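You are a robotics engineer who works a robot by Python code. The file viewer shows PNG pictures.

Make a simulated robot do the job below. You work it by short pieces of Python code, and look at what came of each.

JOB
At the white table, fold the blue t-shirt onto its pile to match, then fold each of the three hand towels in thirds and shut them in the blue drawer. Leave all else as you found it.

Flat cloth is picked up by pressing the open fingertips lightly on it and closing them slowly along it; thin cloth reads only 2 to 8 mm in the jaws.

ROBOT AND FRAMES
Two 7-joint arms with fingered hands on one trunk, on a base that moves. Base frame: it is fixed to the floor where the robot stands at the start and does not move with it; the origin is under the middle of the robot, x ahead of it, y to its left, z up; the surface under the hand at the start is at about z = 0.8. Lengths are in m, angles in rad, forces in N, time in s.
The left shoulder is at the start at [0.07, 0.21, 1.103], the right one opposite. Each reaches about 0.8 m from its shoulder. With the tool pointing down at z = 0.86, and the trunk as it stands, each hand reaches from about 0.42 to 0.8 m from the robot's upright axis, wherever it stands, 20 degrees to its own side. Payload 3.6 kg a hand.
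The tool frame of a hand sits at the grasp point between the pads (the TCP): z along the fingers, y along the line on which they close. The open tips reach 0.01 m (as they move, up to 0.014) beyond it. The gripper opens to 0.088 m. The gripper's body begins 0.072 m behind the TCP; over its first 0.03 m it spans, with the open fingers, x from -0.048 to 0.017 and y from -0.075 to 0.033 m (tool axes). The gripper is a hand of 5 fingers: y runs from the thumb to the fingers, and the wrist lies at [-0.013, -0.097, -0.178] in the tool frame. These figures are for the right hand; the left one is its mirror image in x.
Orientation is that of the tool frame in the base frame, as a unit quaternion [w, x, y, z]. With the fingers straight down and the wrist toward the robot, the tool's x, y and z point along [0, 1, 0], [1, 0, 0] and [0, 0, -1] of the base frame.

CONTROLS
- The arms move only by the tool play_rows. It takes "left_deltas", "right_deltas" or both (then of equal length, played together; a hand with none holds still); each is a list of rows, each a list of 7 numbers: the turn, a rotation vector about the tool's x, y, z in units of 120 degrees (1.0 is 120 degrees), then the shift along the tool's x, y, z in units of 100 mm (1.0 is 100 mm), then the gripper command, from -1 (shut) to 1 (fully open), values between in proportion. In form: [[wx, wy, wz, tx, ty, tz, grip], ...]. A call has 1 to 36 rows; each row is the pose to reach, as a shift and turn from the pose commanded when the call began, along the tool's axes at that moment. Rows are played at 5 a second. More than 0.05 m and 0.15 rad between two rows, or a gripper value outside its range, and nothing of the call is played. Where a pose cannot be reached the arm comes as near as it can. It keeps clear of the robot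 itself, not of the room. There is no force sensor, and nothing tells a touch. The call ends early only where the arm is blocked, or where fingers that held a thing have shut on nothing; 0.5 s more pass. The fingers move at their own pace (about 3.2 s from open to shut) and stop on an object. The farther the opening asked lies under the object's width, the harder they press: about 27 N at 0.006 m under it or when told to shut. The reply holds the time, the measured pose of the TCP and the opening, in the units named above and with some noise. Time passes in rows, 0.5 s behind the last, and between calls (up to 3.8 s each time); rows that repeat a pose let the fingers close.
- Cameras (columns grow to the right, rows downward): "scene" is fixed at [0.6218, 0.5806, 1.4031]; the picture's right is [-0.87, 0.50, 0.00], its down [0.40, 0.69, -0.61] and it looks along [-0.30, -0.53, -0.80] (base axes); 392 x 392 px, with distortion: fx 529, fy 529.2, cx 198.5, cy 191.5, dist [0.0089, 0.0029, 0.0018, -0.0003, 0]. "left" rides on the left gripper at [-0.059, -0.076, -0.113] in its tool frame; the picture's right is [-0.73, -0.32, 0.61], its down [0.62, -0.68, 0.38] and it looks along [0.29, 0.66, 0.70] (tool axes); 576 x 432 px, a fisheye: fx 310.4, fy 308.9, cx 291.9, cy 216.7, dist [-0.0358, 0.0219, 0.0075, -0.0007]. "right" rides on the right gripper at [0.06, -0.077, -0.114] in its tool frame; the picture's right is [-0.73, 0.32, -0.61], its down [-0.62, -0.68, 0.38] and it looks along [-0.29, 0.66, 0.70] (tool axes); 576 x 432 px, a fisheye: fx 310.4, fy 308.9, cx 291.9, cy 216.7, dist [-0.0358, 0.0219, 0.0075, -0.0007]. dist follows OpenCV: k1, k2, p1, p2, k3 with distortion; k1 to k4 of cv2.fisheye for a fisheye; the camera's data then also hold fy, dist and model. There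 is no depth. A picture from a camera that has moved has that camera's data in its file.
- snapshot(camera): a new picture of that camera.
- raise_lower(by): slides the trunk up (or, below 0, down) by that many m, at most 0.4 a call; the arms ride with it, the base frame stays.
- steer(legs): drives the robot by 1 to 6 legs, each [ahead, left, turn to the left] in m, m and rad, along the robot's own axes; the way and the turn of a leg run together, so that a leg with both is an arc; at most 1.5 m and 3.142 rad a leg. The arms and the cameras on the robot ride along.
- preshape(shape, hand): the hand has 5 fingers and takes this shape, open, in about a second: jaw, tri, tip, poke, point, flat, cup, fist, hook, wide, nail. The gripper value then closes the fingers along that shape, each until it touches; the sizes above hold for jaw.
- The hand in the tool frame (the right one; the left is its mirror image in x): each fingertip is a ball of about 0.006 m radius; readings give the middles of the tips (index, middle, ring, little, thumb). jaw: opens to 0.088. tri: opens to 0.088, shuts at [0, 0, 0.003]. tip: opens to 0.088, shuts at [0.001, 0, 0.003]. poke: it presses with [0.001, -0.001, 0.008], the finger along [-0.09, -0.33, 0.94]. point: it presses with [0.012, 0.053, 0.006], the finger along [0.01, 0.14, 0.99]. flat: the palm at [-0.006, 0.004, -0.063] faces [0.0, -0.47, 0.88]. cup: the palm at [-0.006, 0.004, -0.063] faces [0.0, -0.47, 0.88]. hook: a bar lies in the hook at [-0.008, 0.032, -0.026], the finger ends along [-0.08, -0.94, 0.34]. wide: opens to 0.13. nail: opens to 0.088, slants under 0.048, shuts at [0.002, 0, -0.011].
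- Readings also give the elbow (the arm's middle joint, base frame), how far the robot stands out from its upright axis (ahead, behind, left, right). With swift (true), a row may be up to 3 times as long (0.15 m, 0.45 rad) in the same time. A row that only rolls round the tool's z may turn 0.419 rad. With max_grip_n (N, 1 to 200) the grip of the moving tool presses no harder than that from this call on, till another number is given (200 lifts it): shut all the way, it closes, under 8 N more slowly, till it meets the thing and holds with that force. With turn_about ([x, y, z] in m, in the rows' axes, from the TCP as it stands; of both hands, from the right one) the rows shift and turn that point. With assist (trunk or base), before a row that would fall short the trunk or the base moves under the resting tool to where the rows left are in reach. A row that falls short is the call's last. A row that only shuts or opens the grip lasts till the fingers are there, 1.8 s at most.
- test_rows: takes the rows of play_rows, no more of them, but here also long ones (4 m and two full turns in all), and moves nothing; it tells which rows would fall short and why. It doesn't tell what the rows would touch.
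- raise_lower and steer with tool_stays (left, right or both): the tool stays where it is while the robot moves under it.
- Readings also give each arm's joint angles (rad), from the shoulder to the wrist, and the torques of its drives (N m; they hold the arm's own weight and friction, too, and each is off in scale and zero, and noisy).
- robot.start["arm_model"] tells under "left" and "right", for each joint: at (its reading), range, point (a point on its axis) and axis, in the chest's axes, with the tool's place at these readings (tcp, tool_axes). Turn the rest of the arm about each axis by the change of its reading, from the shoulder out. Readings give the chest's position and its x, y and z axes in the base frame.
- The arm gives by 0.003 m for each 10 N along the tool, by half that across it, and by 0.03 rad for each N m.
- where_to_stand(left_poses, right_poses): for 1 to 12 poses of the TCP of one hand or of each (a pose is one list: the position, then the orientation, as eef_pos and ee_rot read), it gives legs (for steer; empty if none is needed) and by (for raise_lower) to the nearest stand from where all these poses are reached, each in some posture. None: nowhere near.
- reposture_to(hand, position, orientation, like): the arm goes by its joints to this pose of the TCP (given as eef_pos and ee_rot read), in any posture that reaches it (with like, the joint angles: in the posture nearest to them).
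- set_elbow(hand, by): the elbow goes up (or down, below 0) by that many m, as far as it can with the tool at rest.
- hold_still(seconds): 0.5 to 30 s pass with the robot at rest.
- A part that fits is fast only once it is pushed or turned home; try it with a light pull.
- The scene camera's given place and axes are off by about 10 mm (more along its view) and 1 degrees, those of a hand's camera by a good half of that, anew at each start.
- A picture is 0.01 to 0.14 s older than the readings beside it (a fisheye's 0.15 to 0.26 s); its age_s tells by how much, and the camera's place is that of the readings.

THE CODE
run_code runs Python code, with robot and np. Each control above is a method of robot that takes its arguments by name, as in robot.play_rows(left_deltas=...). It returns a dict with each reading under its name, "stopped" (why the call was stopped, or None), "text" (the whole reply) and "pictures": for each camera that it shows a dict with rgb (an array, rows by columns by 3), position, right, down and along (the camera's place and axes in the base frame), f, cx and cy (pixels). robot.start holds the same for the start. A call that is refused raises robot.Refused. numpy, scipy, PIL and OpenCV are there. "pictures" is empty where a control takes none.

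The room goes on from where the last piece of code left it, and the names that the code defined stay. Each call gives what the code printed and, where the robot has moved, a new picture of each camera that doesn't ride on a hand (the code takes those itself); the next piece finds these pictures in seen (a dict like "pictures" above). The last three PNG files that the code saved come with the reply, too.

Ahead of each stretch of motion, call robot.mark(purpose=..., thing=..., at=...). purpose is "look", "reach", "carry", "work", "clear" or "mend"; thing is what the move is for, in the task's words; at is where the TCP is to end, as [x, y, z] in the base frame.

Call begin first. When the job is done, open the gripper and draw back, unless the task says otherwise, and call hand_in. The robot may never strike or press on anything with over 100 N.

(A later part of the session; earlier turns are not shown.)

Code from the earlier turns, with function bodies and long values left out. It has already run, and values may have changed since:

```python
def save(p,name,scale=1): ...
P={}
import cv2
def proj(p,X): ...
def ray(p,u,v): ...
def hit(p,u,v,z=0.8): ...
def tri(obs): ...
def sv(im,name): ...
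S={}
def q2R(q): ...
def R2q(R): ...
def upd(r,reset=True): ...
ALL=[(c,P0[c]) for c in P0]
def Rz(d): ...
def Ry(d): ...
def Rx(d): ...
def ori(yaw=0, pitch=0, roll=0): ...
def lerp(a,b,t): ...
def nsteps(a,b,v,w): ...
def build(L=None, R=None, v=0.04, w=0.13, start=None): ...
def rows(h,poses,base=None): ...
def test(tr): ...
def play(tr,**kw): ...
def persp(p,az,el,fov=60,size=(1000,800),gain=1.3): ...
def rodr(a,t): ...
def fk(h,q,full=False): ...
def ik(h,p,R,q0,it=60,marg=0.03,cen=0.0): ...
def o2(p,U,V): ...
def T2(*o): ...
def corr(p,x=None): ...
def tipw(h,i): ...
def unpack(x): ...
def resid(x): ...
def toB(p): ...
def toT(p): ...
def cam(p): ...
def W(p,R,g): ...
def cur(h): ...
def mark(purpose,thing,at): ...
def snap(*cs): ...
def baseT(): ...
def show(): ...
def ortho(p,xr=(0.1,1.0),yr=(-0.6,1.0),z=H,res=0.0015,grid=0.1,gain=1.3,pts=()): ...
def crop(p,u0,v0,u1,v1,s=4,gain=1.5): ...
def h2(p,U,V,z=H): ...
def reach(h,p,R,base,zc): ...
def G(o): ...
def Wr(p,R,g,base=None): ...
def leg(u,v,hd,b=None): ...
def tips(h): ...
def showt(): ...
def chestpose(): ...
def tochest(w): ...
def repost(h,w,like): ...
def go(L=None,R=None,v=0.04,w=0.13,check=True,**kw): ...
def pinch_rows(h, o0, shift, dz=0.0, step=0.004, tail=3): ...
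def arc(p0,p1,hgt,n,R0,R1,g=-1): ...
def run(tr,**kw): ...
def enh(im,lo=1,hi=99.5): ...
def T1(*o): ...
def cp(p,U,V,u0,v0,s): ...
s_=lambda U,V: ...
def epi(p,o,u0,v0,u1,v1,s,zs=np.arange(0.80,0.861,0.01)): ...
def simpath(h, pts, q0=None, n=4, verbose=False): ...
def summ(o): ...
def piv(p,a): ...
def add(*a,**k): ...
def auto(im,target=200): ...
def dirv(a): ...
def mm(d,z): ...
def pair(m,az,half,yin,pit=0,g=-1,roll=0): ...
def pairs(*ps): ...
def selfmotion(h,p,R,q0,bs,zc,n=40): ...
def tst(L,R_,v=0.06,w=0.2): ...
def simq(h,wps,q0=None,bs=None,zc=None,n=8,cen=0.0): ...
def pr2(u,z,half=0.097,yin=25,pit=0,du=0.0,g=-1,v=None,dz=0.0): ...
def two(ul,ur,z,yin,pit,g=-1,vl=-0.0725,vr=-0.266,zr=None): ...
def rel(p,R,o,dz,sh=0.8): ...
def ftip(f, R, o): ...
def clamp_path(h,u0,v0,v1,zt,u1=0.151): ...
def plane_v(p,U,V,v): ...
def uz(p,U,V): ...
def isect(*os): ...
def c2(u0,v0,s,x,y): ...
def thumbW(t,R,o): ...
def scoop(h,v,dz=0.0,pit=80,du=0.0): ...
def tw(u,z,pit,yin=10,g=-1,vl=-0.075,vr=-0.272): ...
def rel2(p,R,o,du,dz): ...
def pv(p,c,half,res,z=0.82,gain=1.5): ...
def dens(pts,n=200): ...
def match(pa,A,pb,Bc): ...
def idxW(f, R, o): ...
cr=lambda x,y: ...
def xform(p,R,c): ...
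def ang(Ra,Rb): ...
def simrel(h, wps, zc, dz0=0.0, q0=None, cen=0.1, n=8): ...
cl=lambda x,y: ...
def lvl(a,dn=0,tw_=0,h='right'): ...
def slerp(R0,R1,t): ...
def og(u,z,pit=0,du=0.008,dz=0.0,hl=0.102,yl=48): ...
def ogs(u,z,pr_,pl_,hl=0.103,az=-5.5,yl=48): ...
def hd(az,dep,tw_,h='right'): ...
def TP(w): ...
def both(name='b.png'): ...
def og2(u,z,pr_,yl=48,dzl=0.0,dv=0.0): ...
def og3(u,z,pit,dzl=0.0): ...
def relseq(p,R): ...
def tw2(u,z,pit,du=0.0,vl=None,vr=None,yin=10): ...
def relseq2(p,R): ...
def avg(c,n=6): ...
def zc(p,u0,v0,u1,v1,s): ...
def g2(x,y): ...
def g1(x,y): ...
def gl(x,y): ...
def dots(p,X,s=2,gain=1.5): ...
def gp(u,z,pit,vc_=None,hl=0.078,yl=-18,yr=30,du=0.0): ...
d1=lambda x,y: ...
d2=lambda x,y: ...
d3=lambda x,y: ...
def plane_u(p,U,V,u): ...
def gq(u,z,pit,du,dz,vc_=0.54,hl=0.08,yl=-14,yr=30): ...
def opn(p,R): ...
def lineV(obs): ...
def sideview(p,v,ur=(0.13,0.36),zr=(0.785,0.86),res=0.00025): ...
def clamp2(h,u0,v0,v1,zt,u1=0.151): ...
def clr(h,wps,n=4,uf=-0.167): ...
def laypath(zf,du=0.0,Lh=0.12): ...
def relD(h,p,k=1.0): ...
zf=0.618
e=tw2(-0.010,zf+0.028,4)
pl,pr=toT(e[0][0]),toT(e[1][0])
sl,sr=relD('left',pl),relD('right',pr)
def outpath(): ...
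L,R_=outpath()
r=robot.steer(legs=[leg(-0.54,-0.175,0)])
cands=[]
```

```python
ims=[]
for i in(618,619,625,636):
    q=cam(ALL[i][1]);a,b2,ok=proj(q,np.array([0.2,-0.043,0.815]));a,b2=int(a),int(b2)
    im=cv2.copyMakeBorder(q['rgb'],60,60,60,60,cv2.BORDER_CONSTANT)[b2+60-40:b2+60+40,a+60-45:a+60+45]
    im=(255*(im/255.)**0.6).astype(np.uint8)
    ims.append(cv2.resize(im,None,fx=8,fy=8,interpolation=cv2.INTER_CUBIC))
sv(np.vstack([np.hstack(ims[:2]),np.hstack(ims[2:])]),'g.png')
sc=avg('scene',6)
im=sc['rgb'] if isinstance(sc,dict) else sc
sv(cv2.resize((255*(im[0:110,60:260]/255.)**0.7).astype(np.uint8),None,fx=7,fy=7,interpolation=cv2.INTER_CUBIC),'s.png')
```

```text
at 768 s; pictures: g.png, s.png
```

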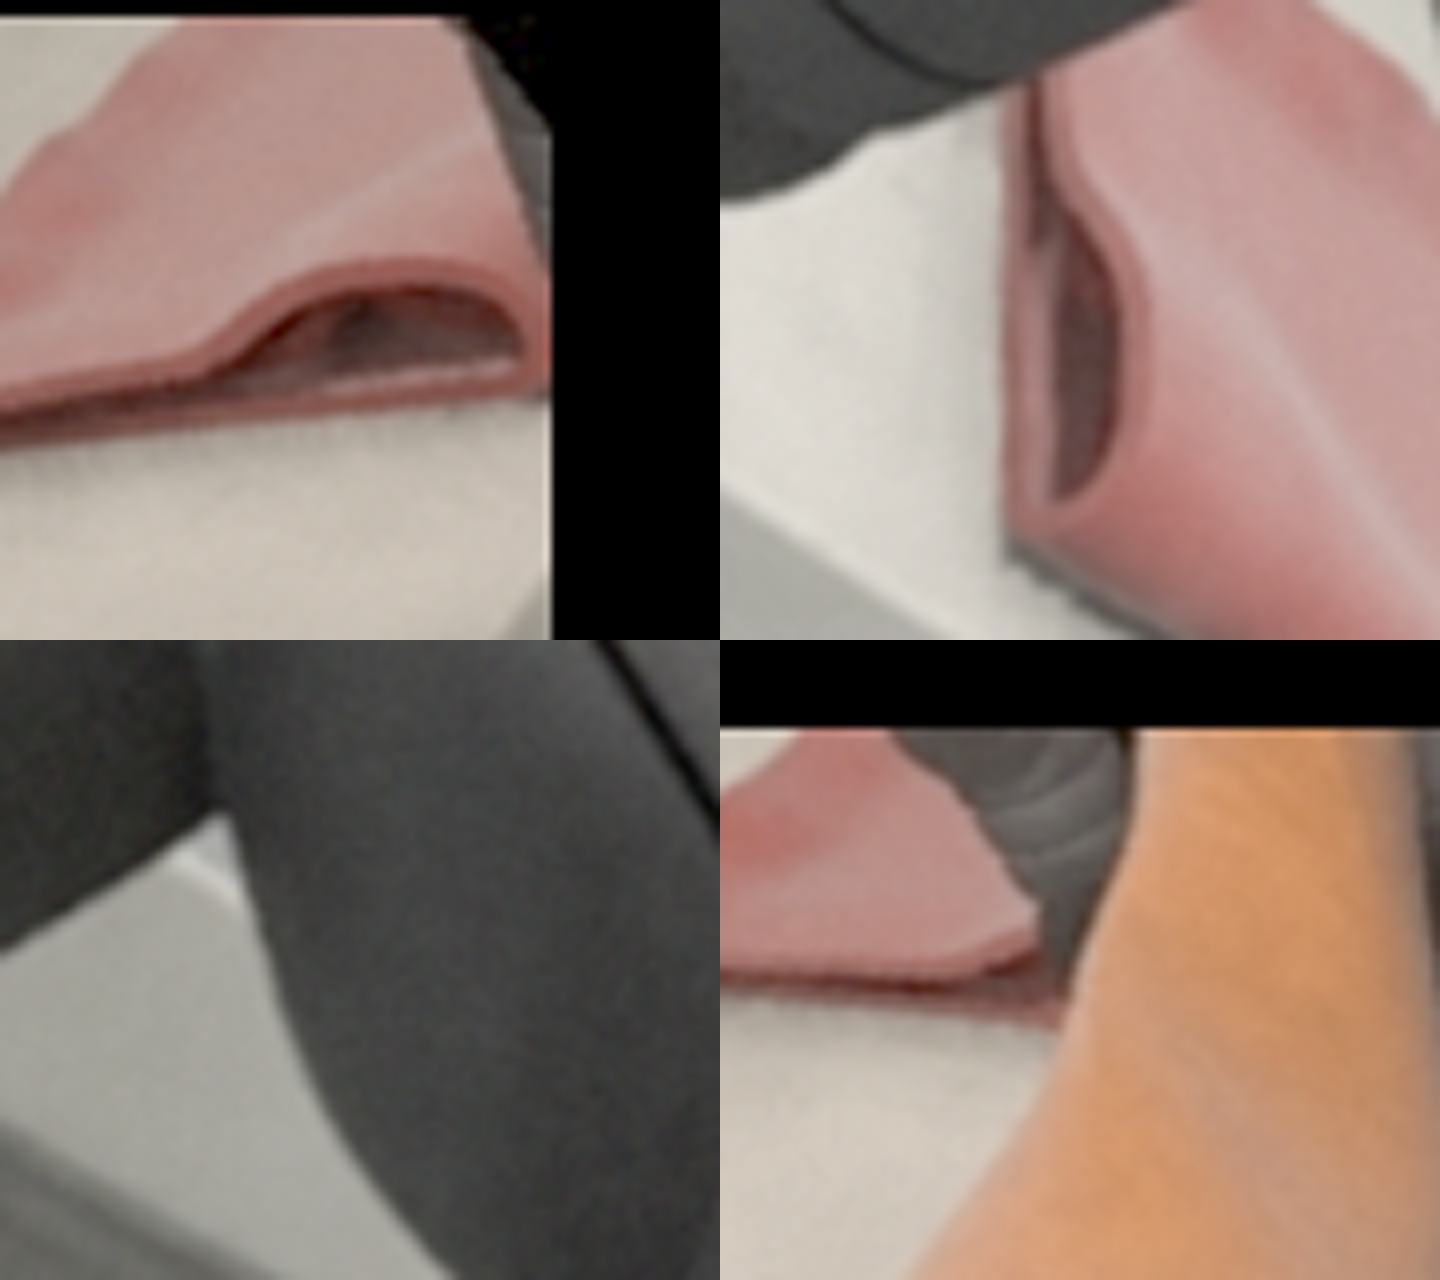

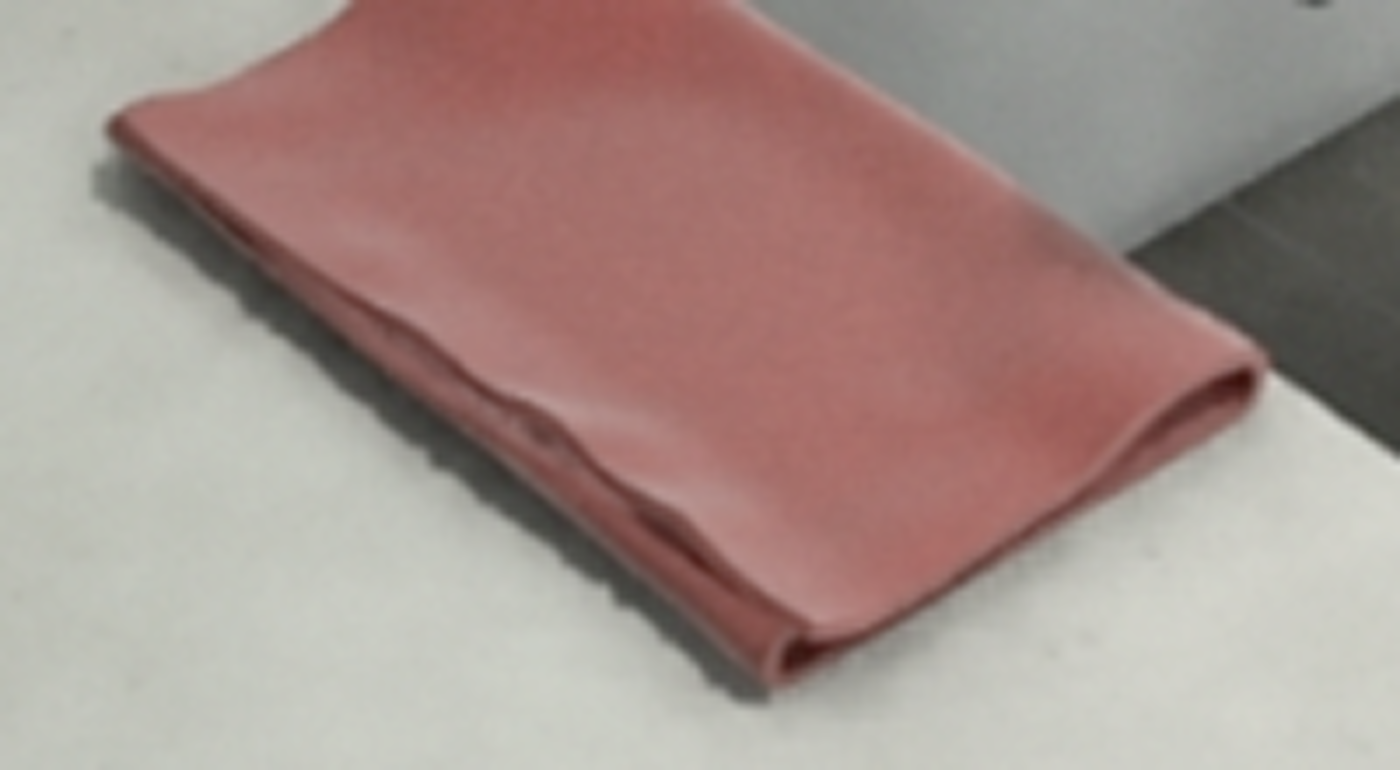

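```python
def redfrac(im):
    im=im.astype(float);return ((im[...,0]>1.35*im[...,1])&(im[...,2]>0.82*im[...,1])&(im[...,0]>50)).mean()
idx=[(i,c,round(redfrac(p['rgb']),2)) for i,(c,p) in enumerate(ALL) if i<600 and redfrac(p['rgb'])>0.06]
print(len(ALL),idx)
sel=[i for i,c,f in idx][-48:]
th=[]
for i in sel:
    t=cv2.resize(auto(ALL[i][1]['rgb']),(240,180),interpolation=cv2.INTER_AREA).copy();cv2.putText(t,str(i),(3,14),0,0.5,(255,255,0),1);th.append(t)
while len(th)%8: th.append(th[0]*0)
sv(np.vstack([np.hstack(th[k:k+8]) for k in range(0,len(th),8)]),'g.png')
```

```text
667 [(5, 'left', np.float64(0.07)), (59, 'right', np.float64(0.08)), (61, 'right', np.float64(0.08)), (112, 'right', np.float64(0.09)), (113, 'left', np.float64(0.18)), (114, 'right', np.float64(0.14)), (115, 'left', np.float64(0.18)), (116, 'right', np.float64(0.15)), (117, 'left', np.float64(0.25)), (118, 'right', np.float64(0.14)), (119, 'left', np.float64(0.17)), (120, 'right', np.float64(0.15)), (121, 'right', np.float64(0.19)), (122, 'left', np.float64(0.15)), (123, 'right', np.float64(0.15)), (124, 'left', np.float64(0.13)), (125, 'right', np.float64(0.13)), (126, 'scene', np.float64(0.07)), (127, 'left', np.float64(0.27)), (128, 'right', np.float64(0.17)), (129, 'scene', np.float64(0.17)), (130, 'left', np.float64(0.18)), (131, 'right', np.float64(0.21)), (132, 'scene', np.float64(0.19)), (133, 'left', np.float64(0.14)), (134, 'right', np.float64(0.16)), (135, 'left', np.float64(0.14)), (136, 'right', np.float64(0.13)), (138, 'left', np.float64(0.29)), (139, 'right', np.float64(0.34)), (140, 'scene', np.float64(0.07)), (141, 'scene', np.float64(0.08)), (142, 'left', np.float64(0.44)), (143, 'right', np.float64(0.43)), (144, 'scene', np.float64(0.09)), (145, 'left', np.float64(0.13)), (146,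 'right', np.float64(0.14)), (147, 'scene', np.float64(0.11)), (148, 'right', np.float64(0.34)), (149, 'right', np.float64(0.3)), (150, 'left', np.float64(0.11)), (151, 'scene', np.float64(0.11)), (152, 'left', np.float64(0.11)), (153, 'right', np.float64(0.11)), (154, 'scene', np.float64(0.11)), (155, 'left', np.float64(0.06)), (156, 'right', np.float64(0.07)), (157, 'scene', np.float64(0.11)), (160, 'left', np.float64(0.13)), (161, 'right', np.float64(0.11)), (162, 'scene', np.float64(0.07)), (163, 'left', np.float64(0.31)), (164, 'right', np.float64(0.36)), (166, 'left', np.float64(0.13)), (167, 'right', np.float64(0.14))]
at 768 s; pictures: g.png
```

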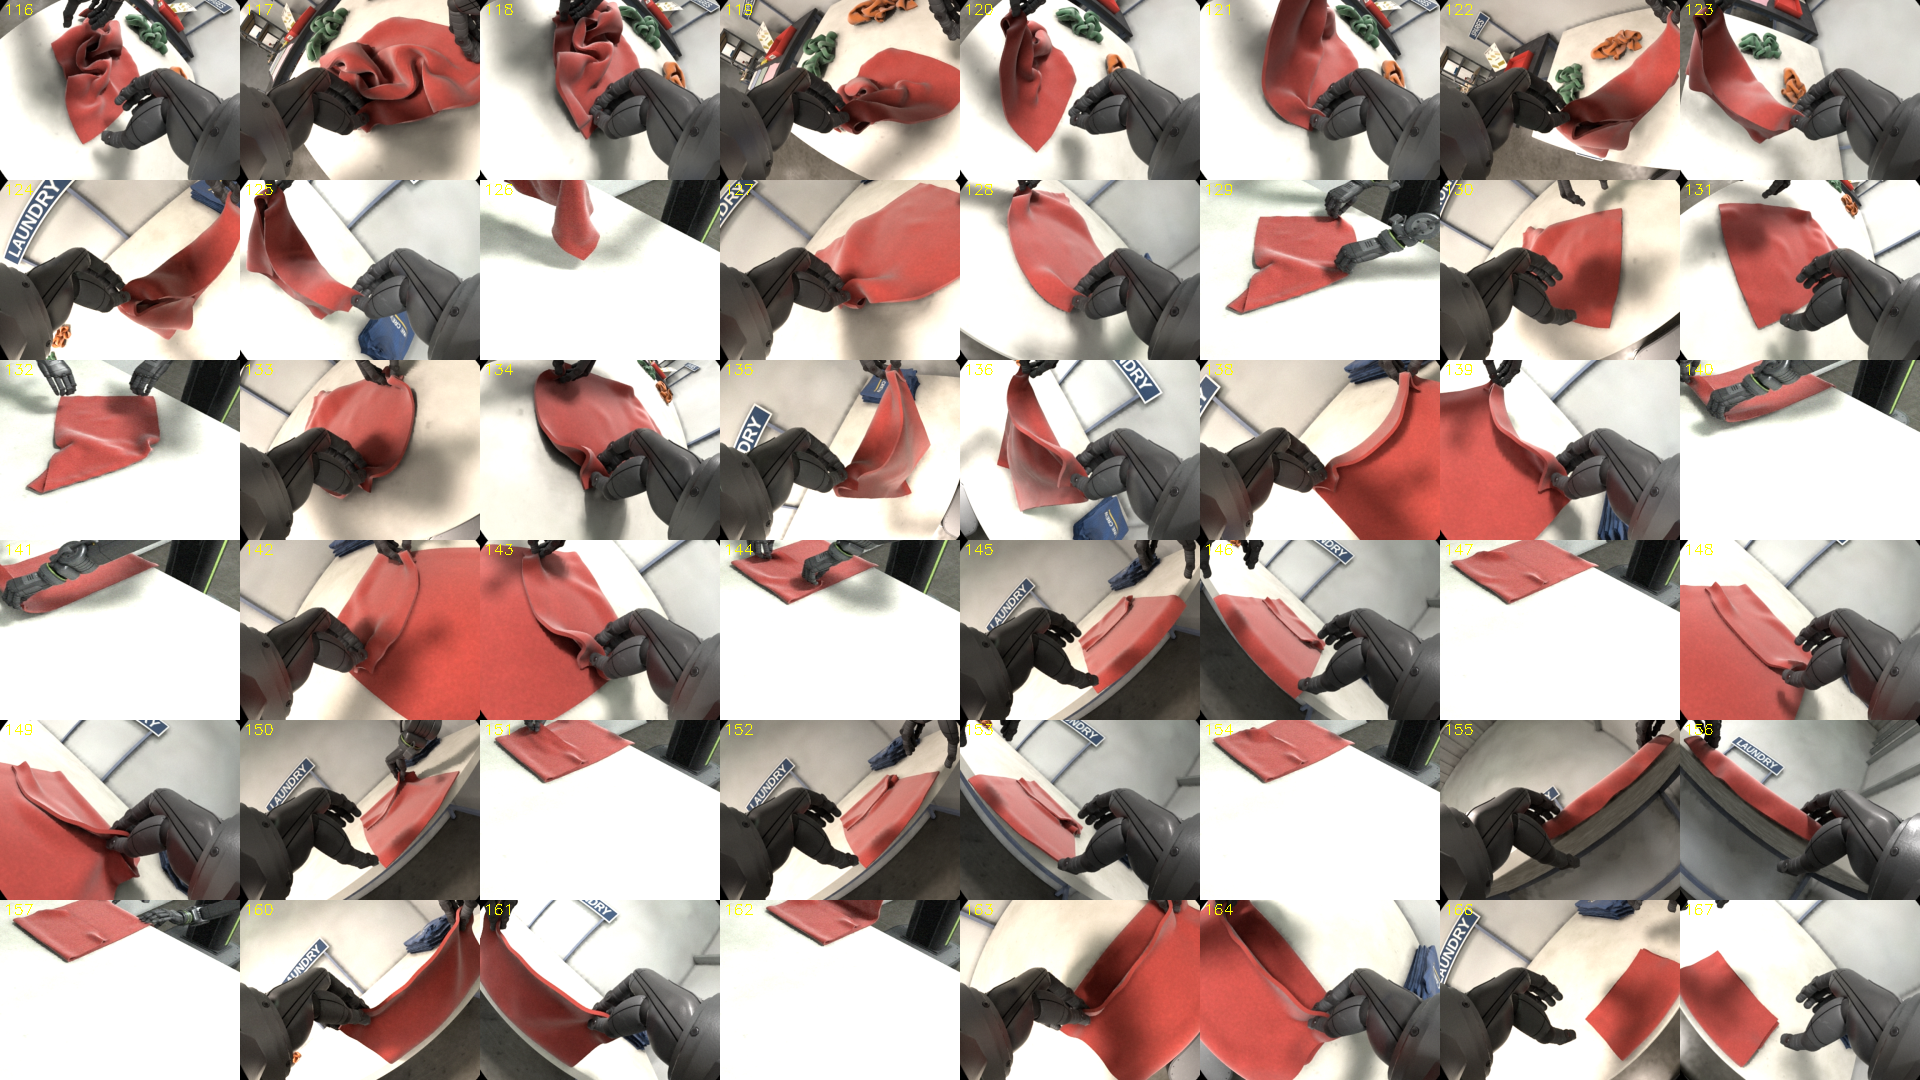

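```python
sv(np.vstack([np.hstack([auto(cv2.resize(ALL[152][1]['rgb'][60:380,280:576],None,fx=3,fy=3,interpolation=cv2.INTER_CUBIC)),auto(cv2.resize(ALL[153][1]['rgb'][60:380,0:296],None,fx=3,fy=3,interpolation=cv2.INTER_CUBIC))])]),'g.png')
sv(np.hstack([auto(ortho(cam(ALL[i][1]),(0.1,0.55),(-0.37,0.02),0.808,0.0006,0.05,1.0)) for i in(152,153,154)]),'o.png')
sv(np.hstack([auto(cv2.resize(ALL[i][1]['rgb'][0:150,0:260],None,fx=3.8,fy=3.8,interpolation=cv2.INTER_CUBIC)) for i in(154,157)]),'s.png')
```

```text
at 768 s; pictures: g.png, o.png, s.png
```

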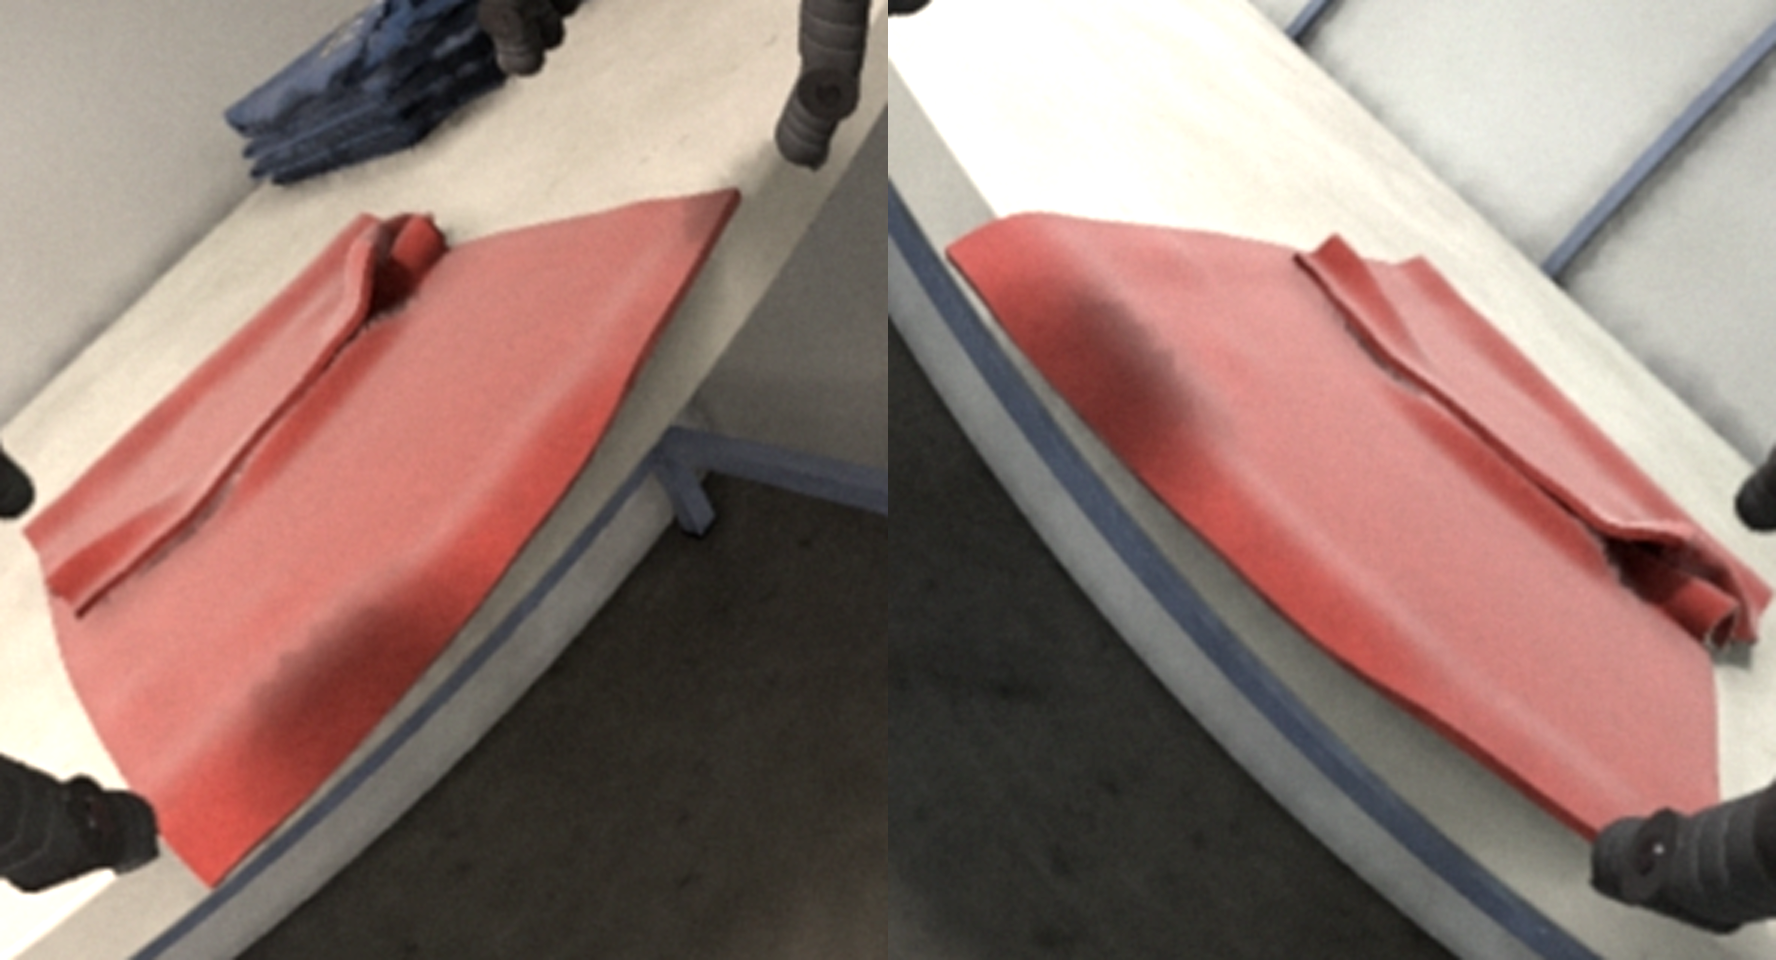

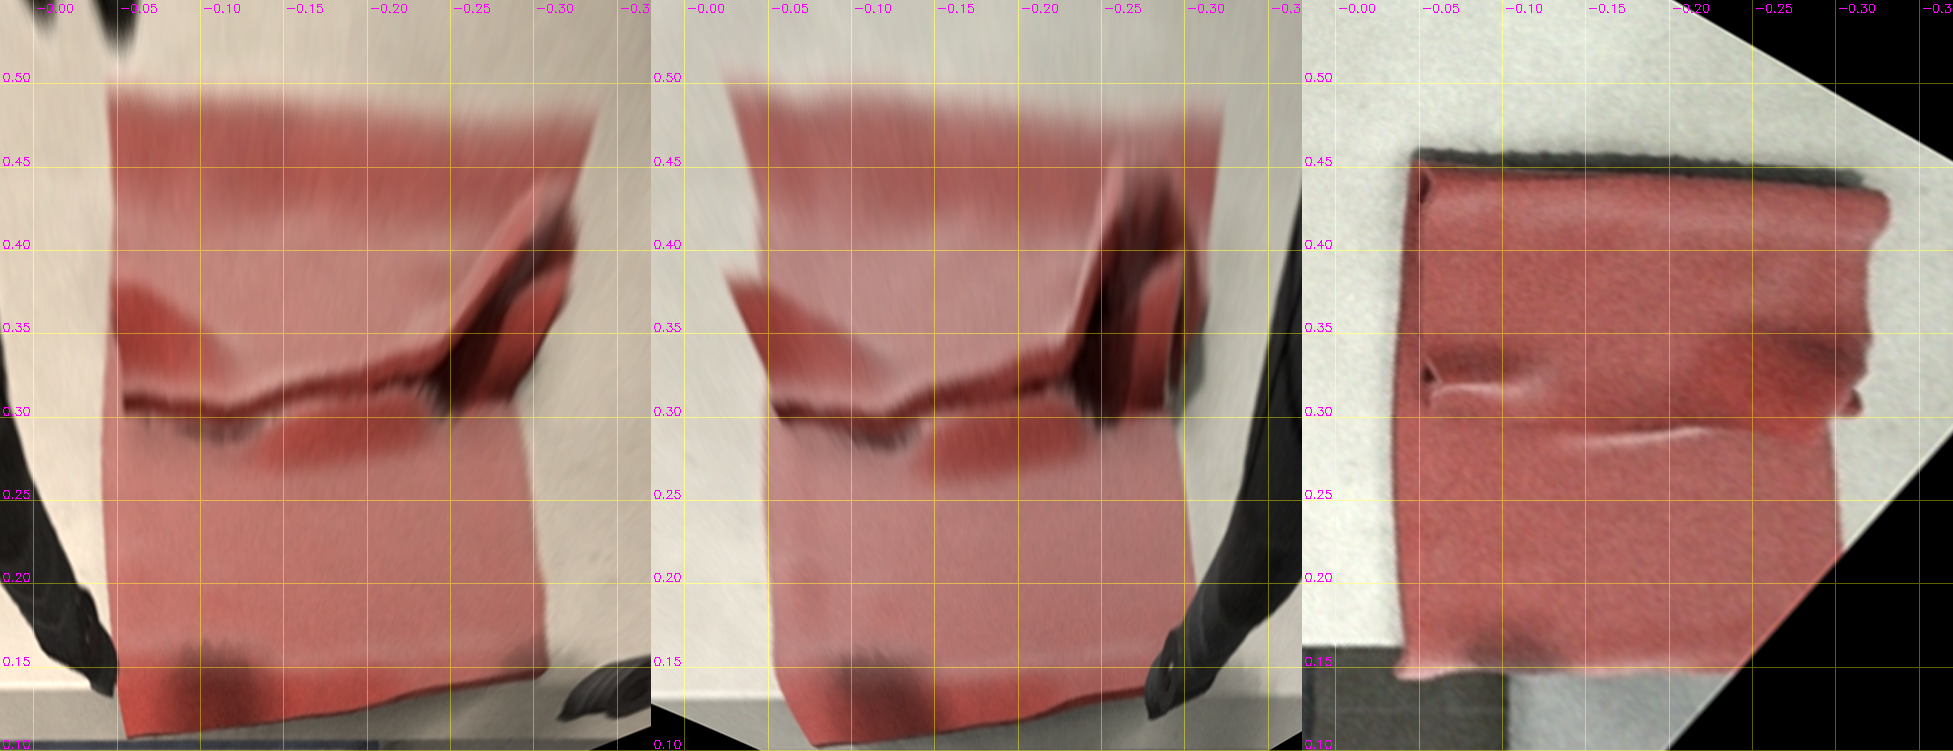

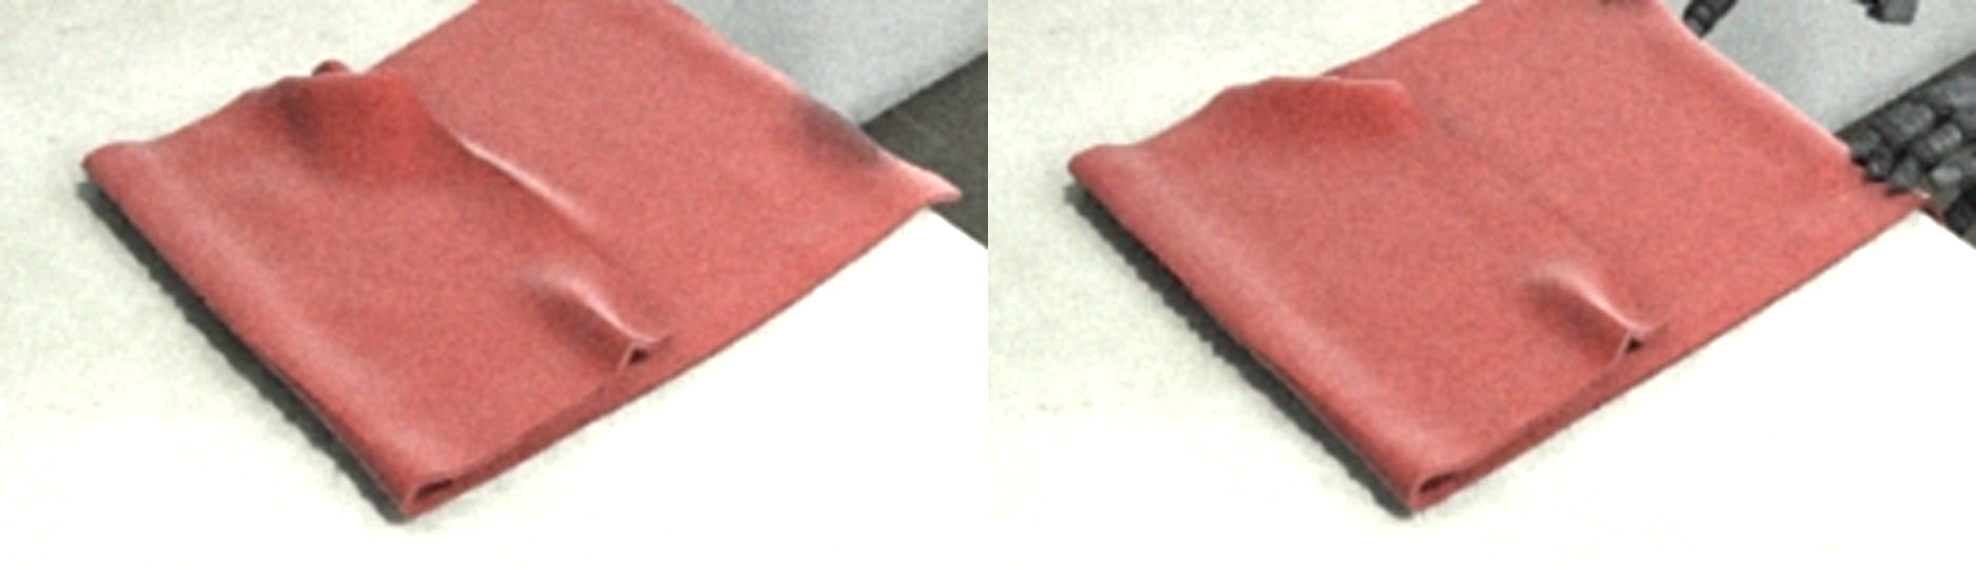

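```python
vl_,vr_=-0.094,-0.250;zt=0.8135
CL_=clamp2('left',0.215,vl_,vl_,zt);CR_=clamp2('right',0.216,vr_,vr_,zt)
CL_[0]=ftip([0.209,vl_,zt+0.04],ori(-10,27),0.086);CR_[0]=ftip([0.21,vr_,zt+0.04],ori(10,27),0.086)
lift=[tw2(0.138,0.84,68),tw2(0.145,0.89,48),tw2(0.15,0.94,28),tw2(0.11,0.95,18),tw2(0.03,0.93,10)]
t=tst(CL_+scoop('left',vl_,0.004,du=0.003)+pairs(*lift)[0]+[tw2(-0.01,0.66,4)[0]],CR_+scoop('right',vr_,0.004,du=0.003)+pairs(*lift)[1]+[tw2(-0.01,0.66,4)[1]]);print(t)
assert 'every row' in t[1]
go(CL_[:2],CR_[:2],v=[0.025,0.01])
print(tips('left').round(4),tips('right').round(4))
go(CL_[2:],CR_[2:],v=0.01,w=0.09)
snap('left','right','scene');snap('left','right','scene');both()
print(tips('left').round(4),tips('right').round(4))
sv(cv2.resize(P['scene']['rgb'][0:130,60:300],None,fx=5,fy=5,interpolation=cv2.INTER_CUBIC),'s.png')
```

```text
(36, 'every row is in reach')
[[ 0.2131 -0.0972  0.816 ]
 [ 0.2165 -0.0828  0.8149]
 [ 0.2178 -0.0707  0.817 ]
 [ 0.2097 -0.0549  0.8305]
 [ 0.1264 -0.0768  0.7716]] [[ 0.2141 -0.2436  0.8167]
 [ 0.2172 -0.259   0.8144]
 [ 0.218  -0.2717  0.8183]
 [ 0.2127 -0.2863  0.8315]
 [ 0.1282 -0.2634  0.7727]]
[[ 0.151  -0.0978  0.8155]
 [ 0.1523 -0.0837  0.815 ]
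 [ 0.1527 -0.0693  0.8168]
 [ 0.1438 -0.0554  0.8205]
 [ 0.1243 -0.0879  0.741 ]] [[ 0.1499 -0.2439  0.8151]
 [ 0.1522 -0.2579  0.8155]
 [ 0.152  -0.2722  0.8173]
 [ 0.1426 -0.2854  0.8211]
 [ 0.1248 -0.2545  0.7414]]
at 775 s; pictures: scene, b.png, s.png
```

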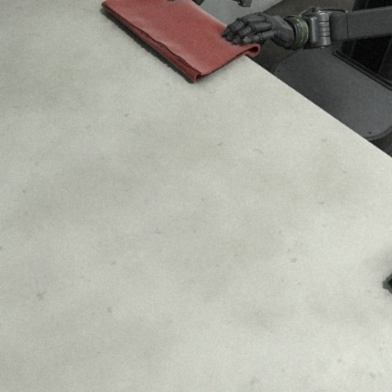

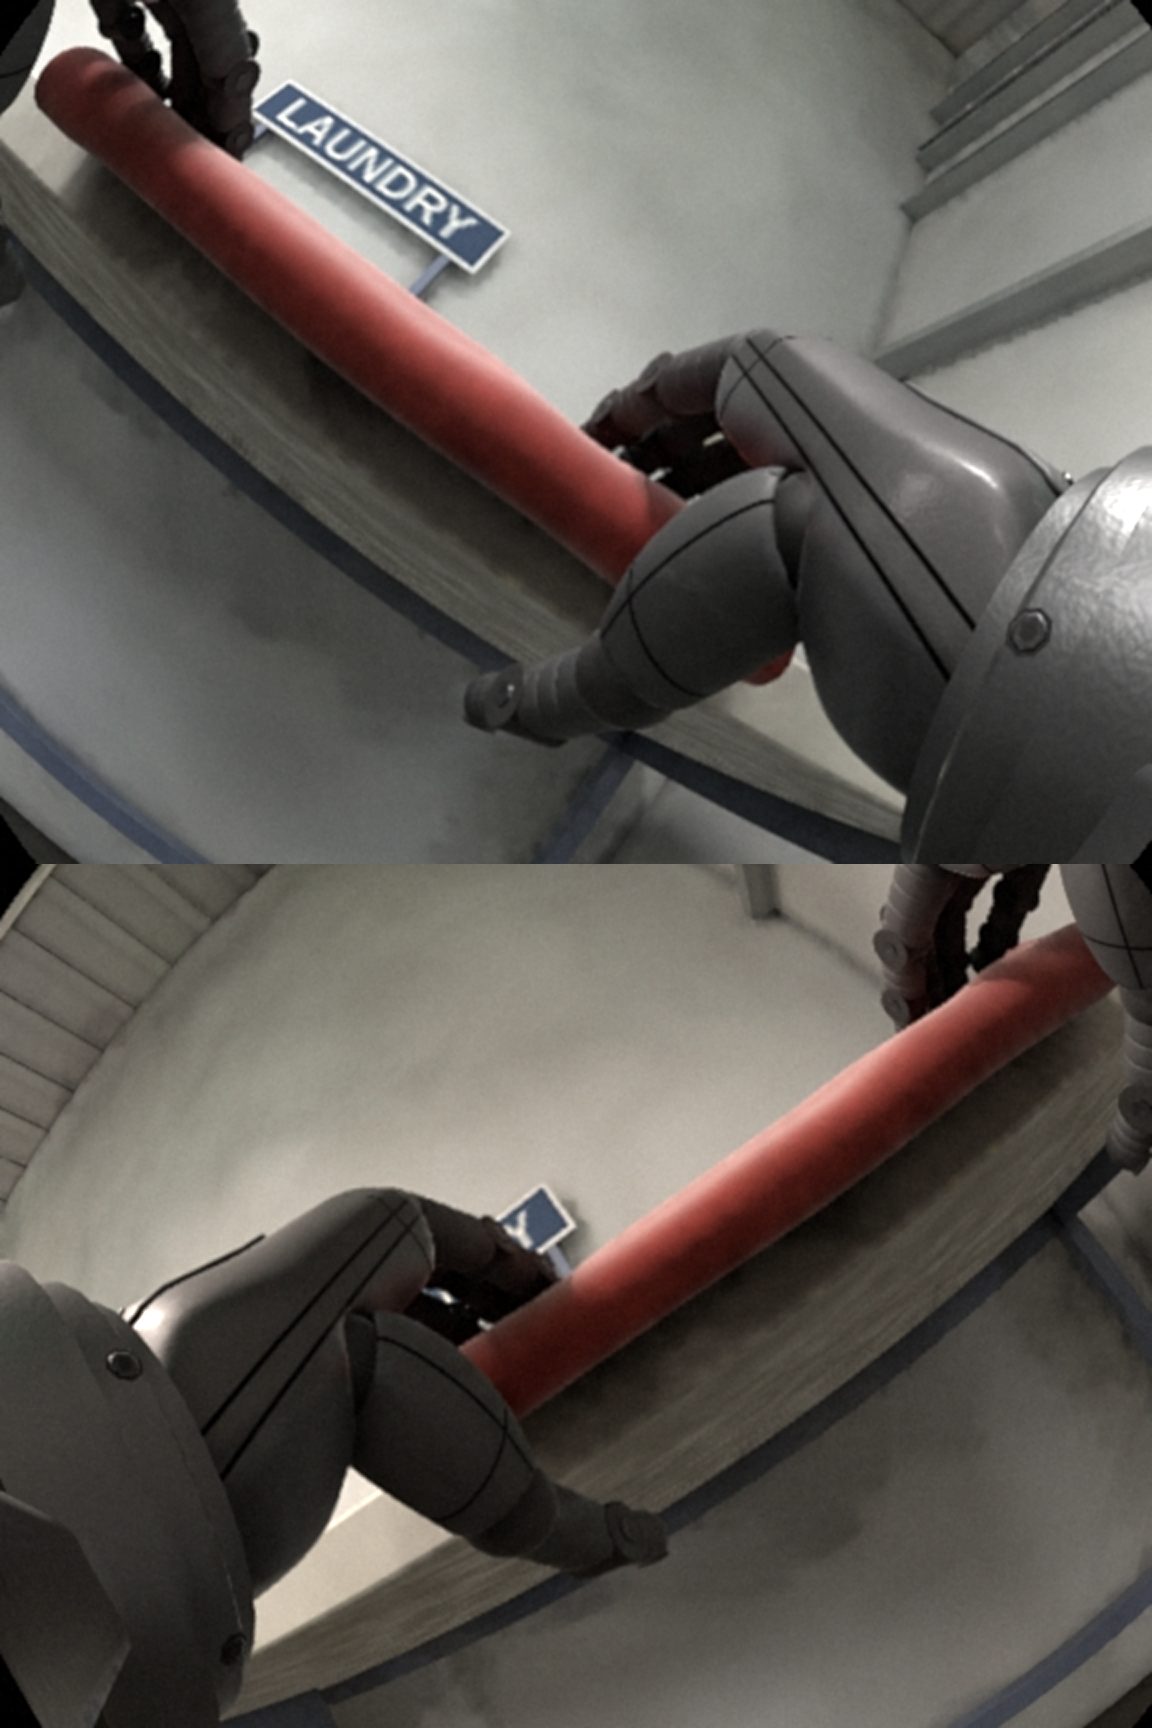

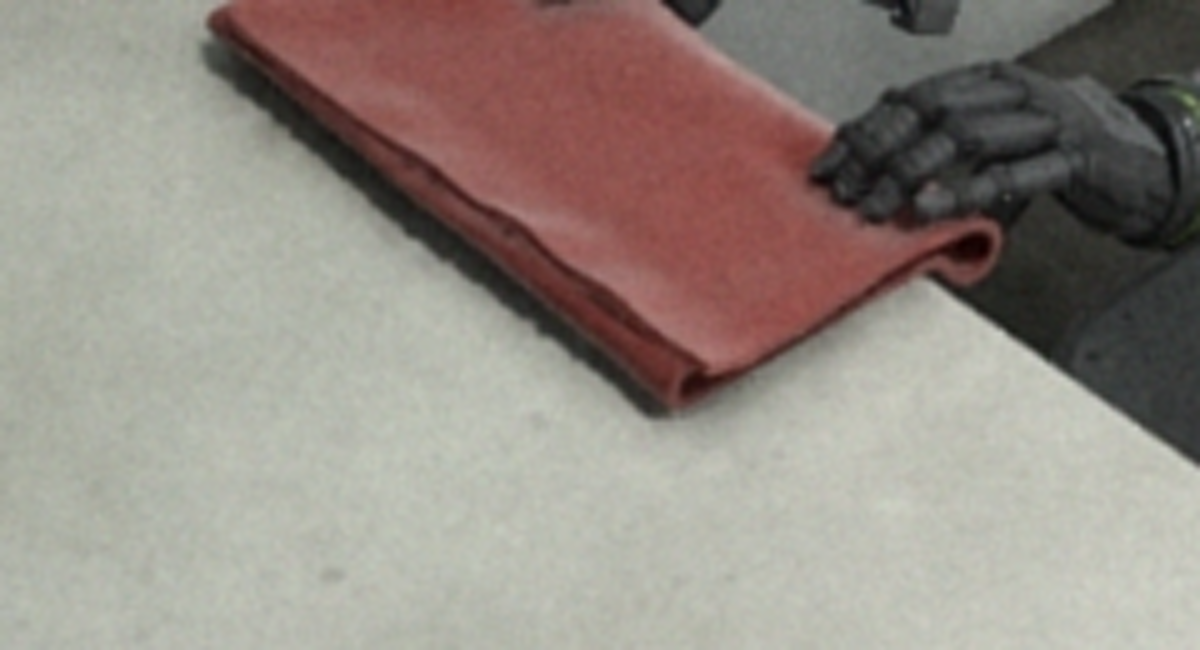

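```python
run({'left':scoop('left',vl_,0.004,du=0.003),'right':scoop('right',vr_,0.004,du=0.003)})
print(S['left_opening'],S['right_opening'])
snap('scene');snap('scene');s1=P['scene']
mark('carry','red hand towel',[-0.01,1.015,0.665])
go(*pairs(*[tw2(0.139,0.84,68),tw2(0.15,0.89,48),tw2(0.165,0.94,28)]),v=0.02,w=0.11)
snap('left','right','scene');snap('left','right','scene');both()
print(S['left_opening'],S['right_opening'])
sv(np.vstack([cv2.resize(s['rgb'][0:110,80:300],None,fx=5,fy=5,interpolation=cv2.INTER_CUBIC) for s in(s1,P['scene'])]),'s.png')
```

```text
0.0 0.0099
0.0 0.002
at 783 s; pictures: scene, b.png, s.png
```

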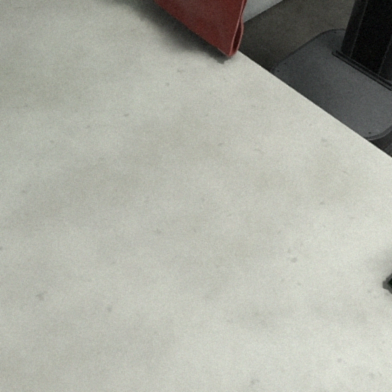

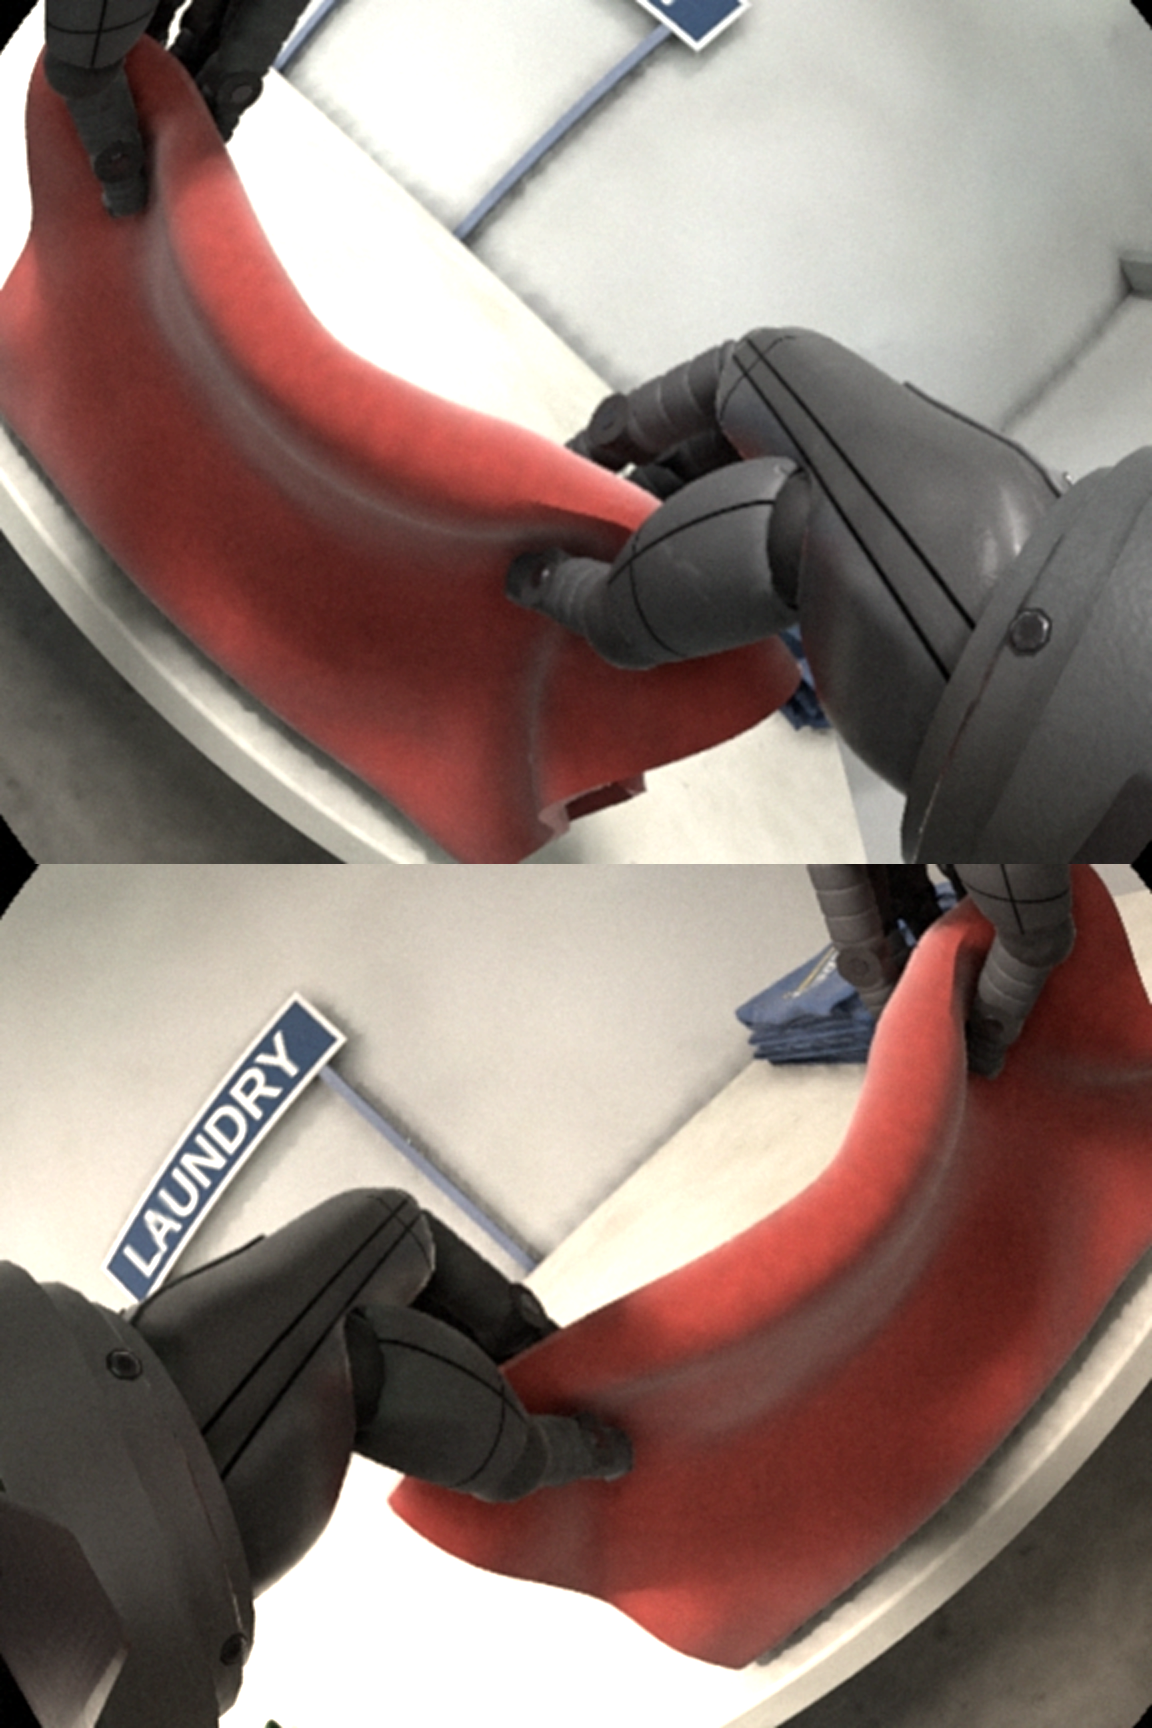

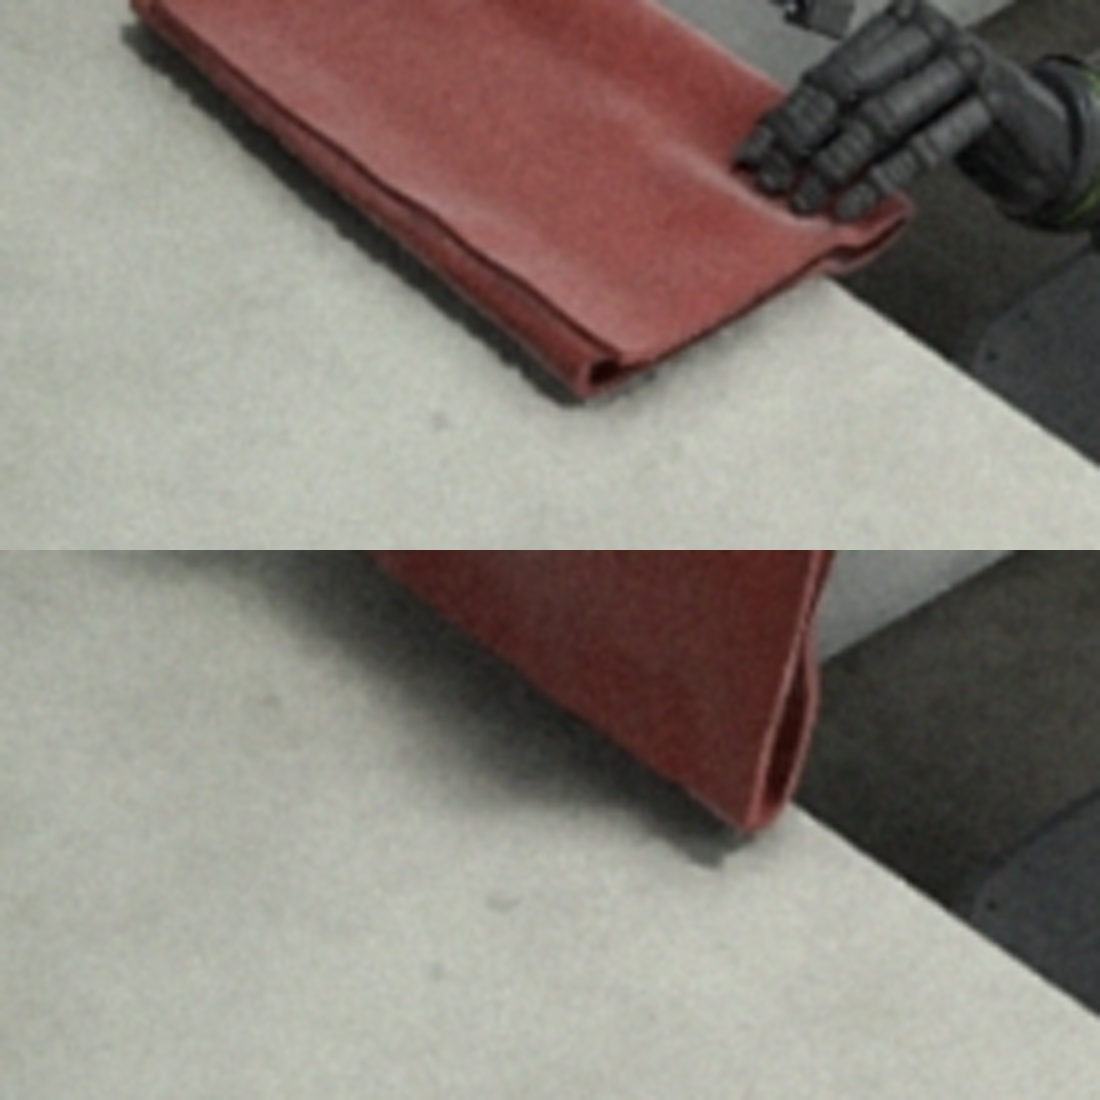

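```python
go(*pairs(*[tw2(0.155,0.955,23),tw2(0.11,0.955,17),tw2(0.03,0.935,10)]),v=0.02,w=0.11)
snap('left','right');snap('left','right');both('g.png');hR=P['right'];hL=P['left']
r=robot.steer(legs=[leg(-0.54,0.937,0)]);upd(r,True)
print(baseT(),S['chest position'],cur('left')[0],cur('right')[0],S['left_opening'],S['right_opening'])
snap('left','right');snap('left','right');both()
```

```text
(np.float64(-0.5374183605732288), np.float64(0.9307695234153207), np.float64(-0.11166097933120689)) [-0.7138, 0.8, 1.0409] [0.02745005 1.0057405  0.9348    ] [0.02618121 0.85051975 0.9347    ] 0.0 0.0009
at 794 s; pictures: scene, g.png, b.png
```

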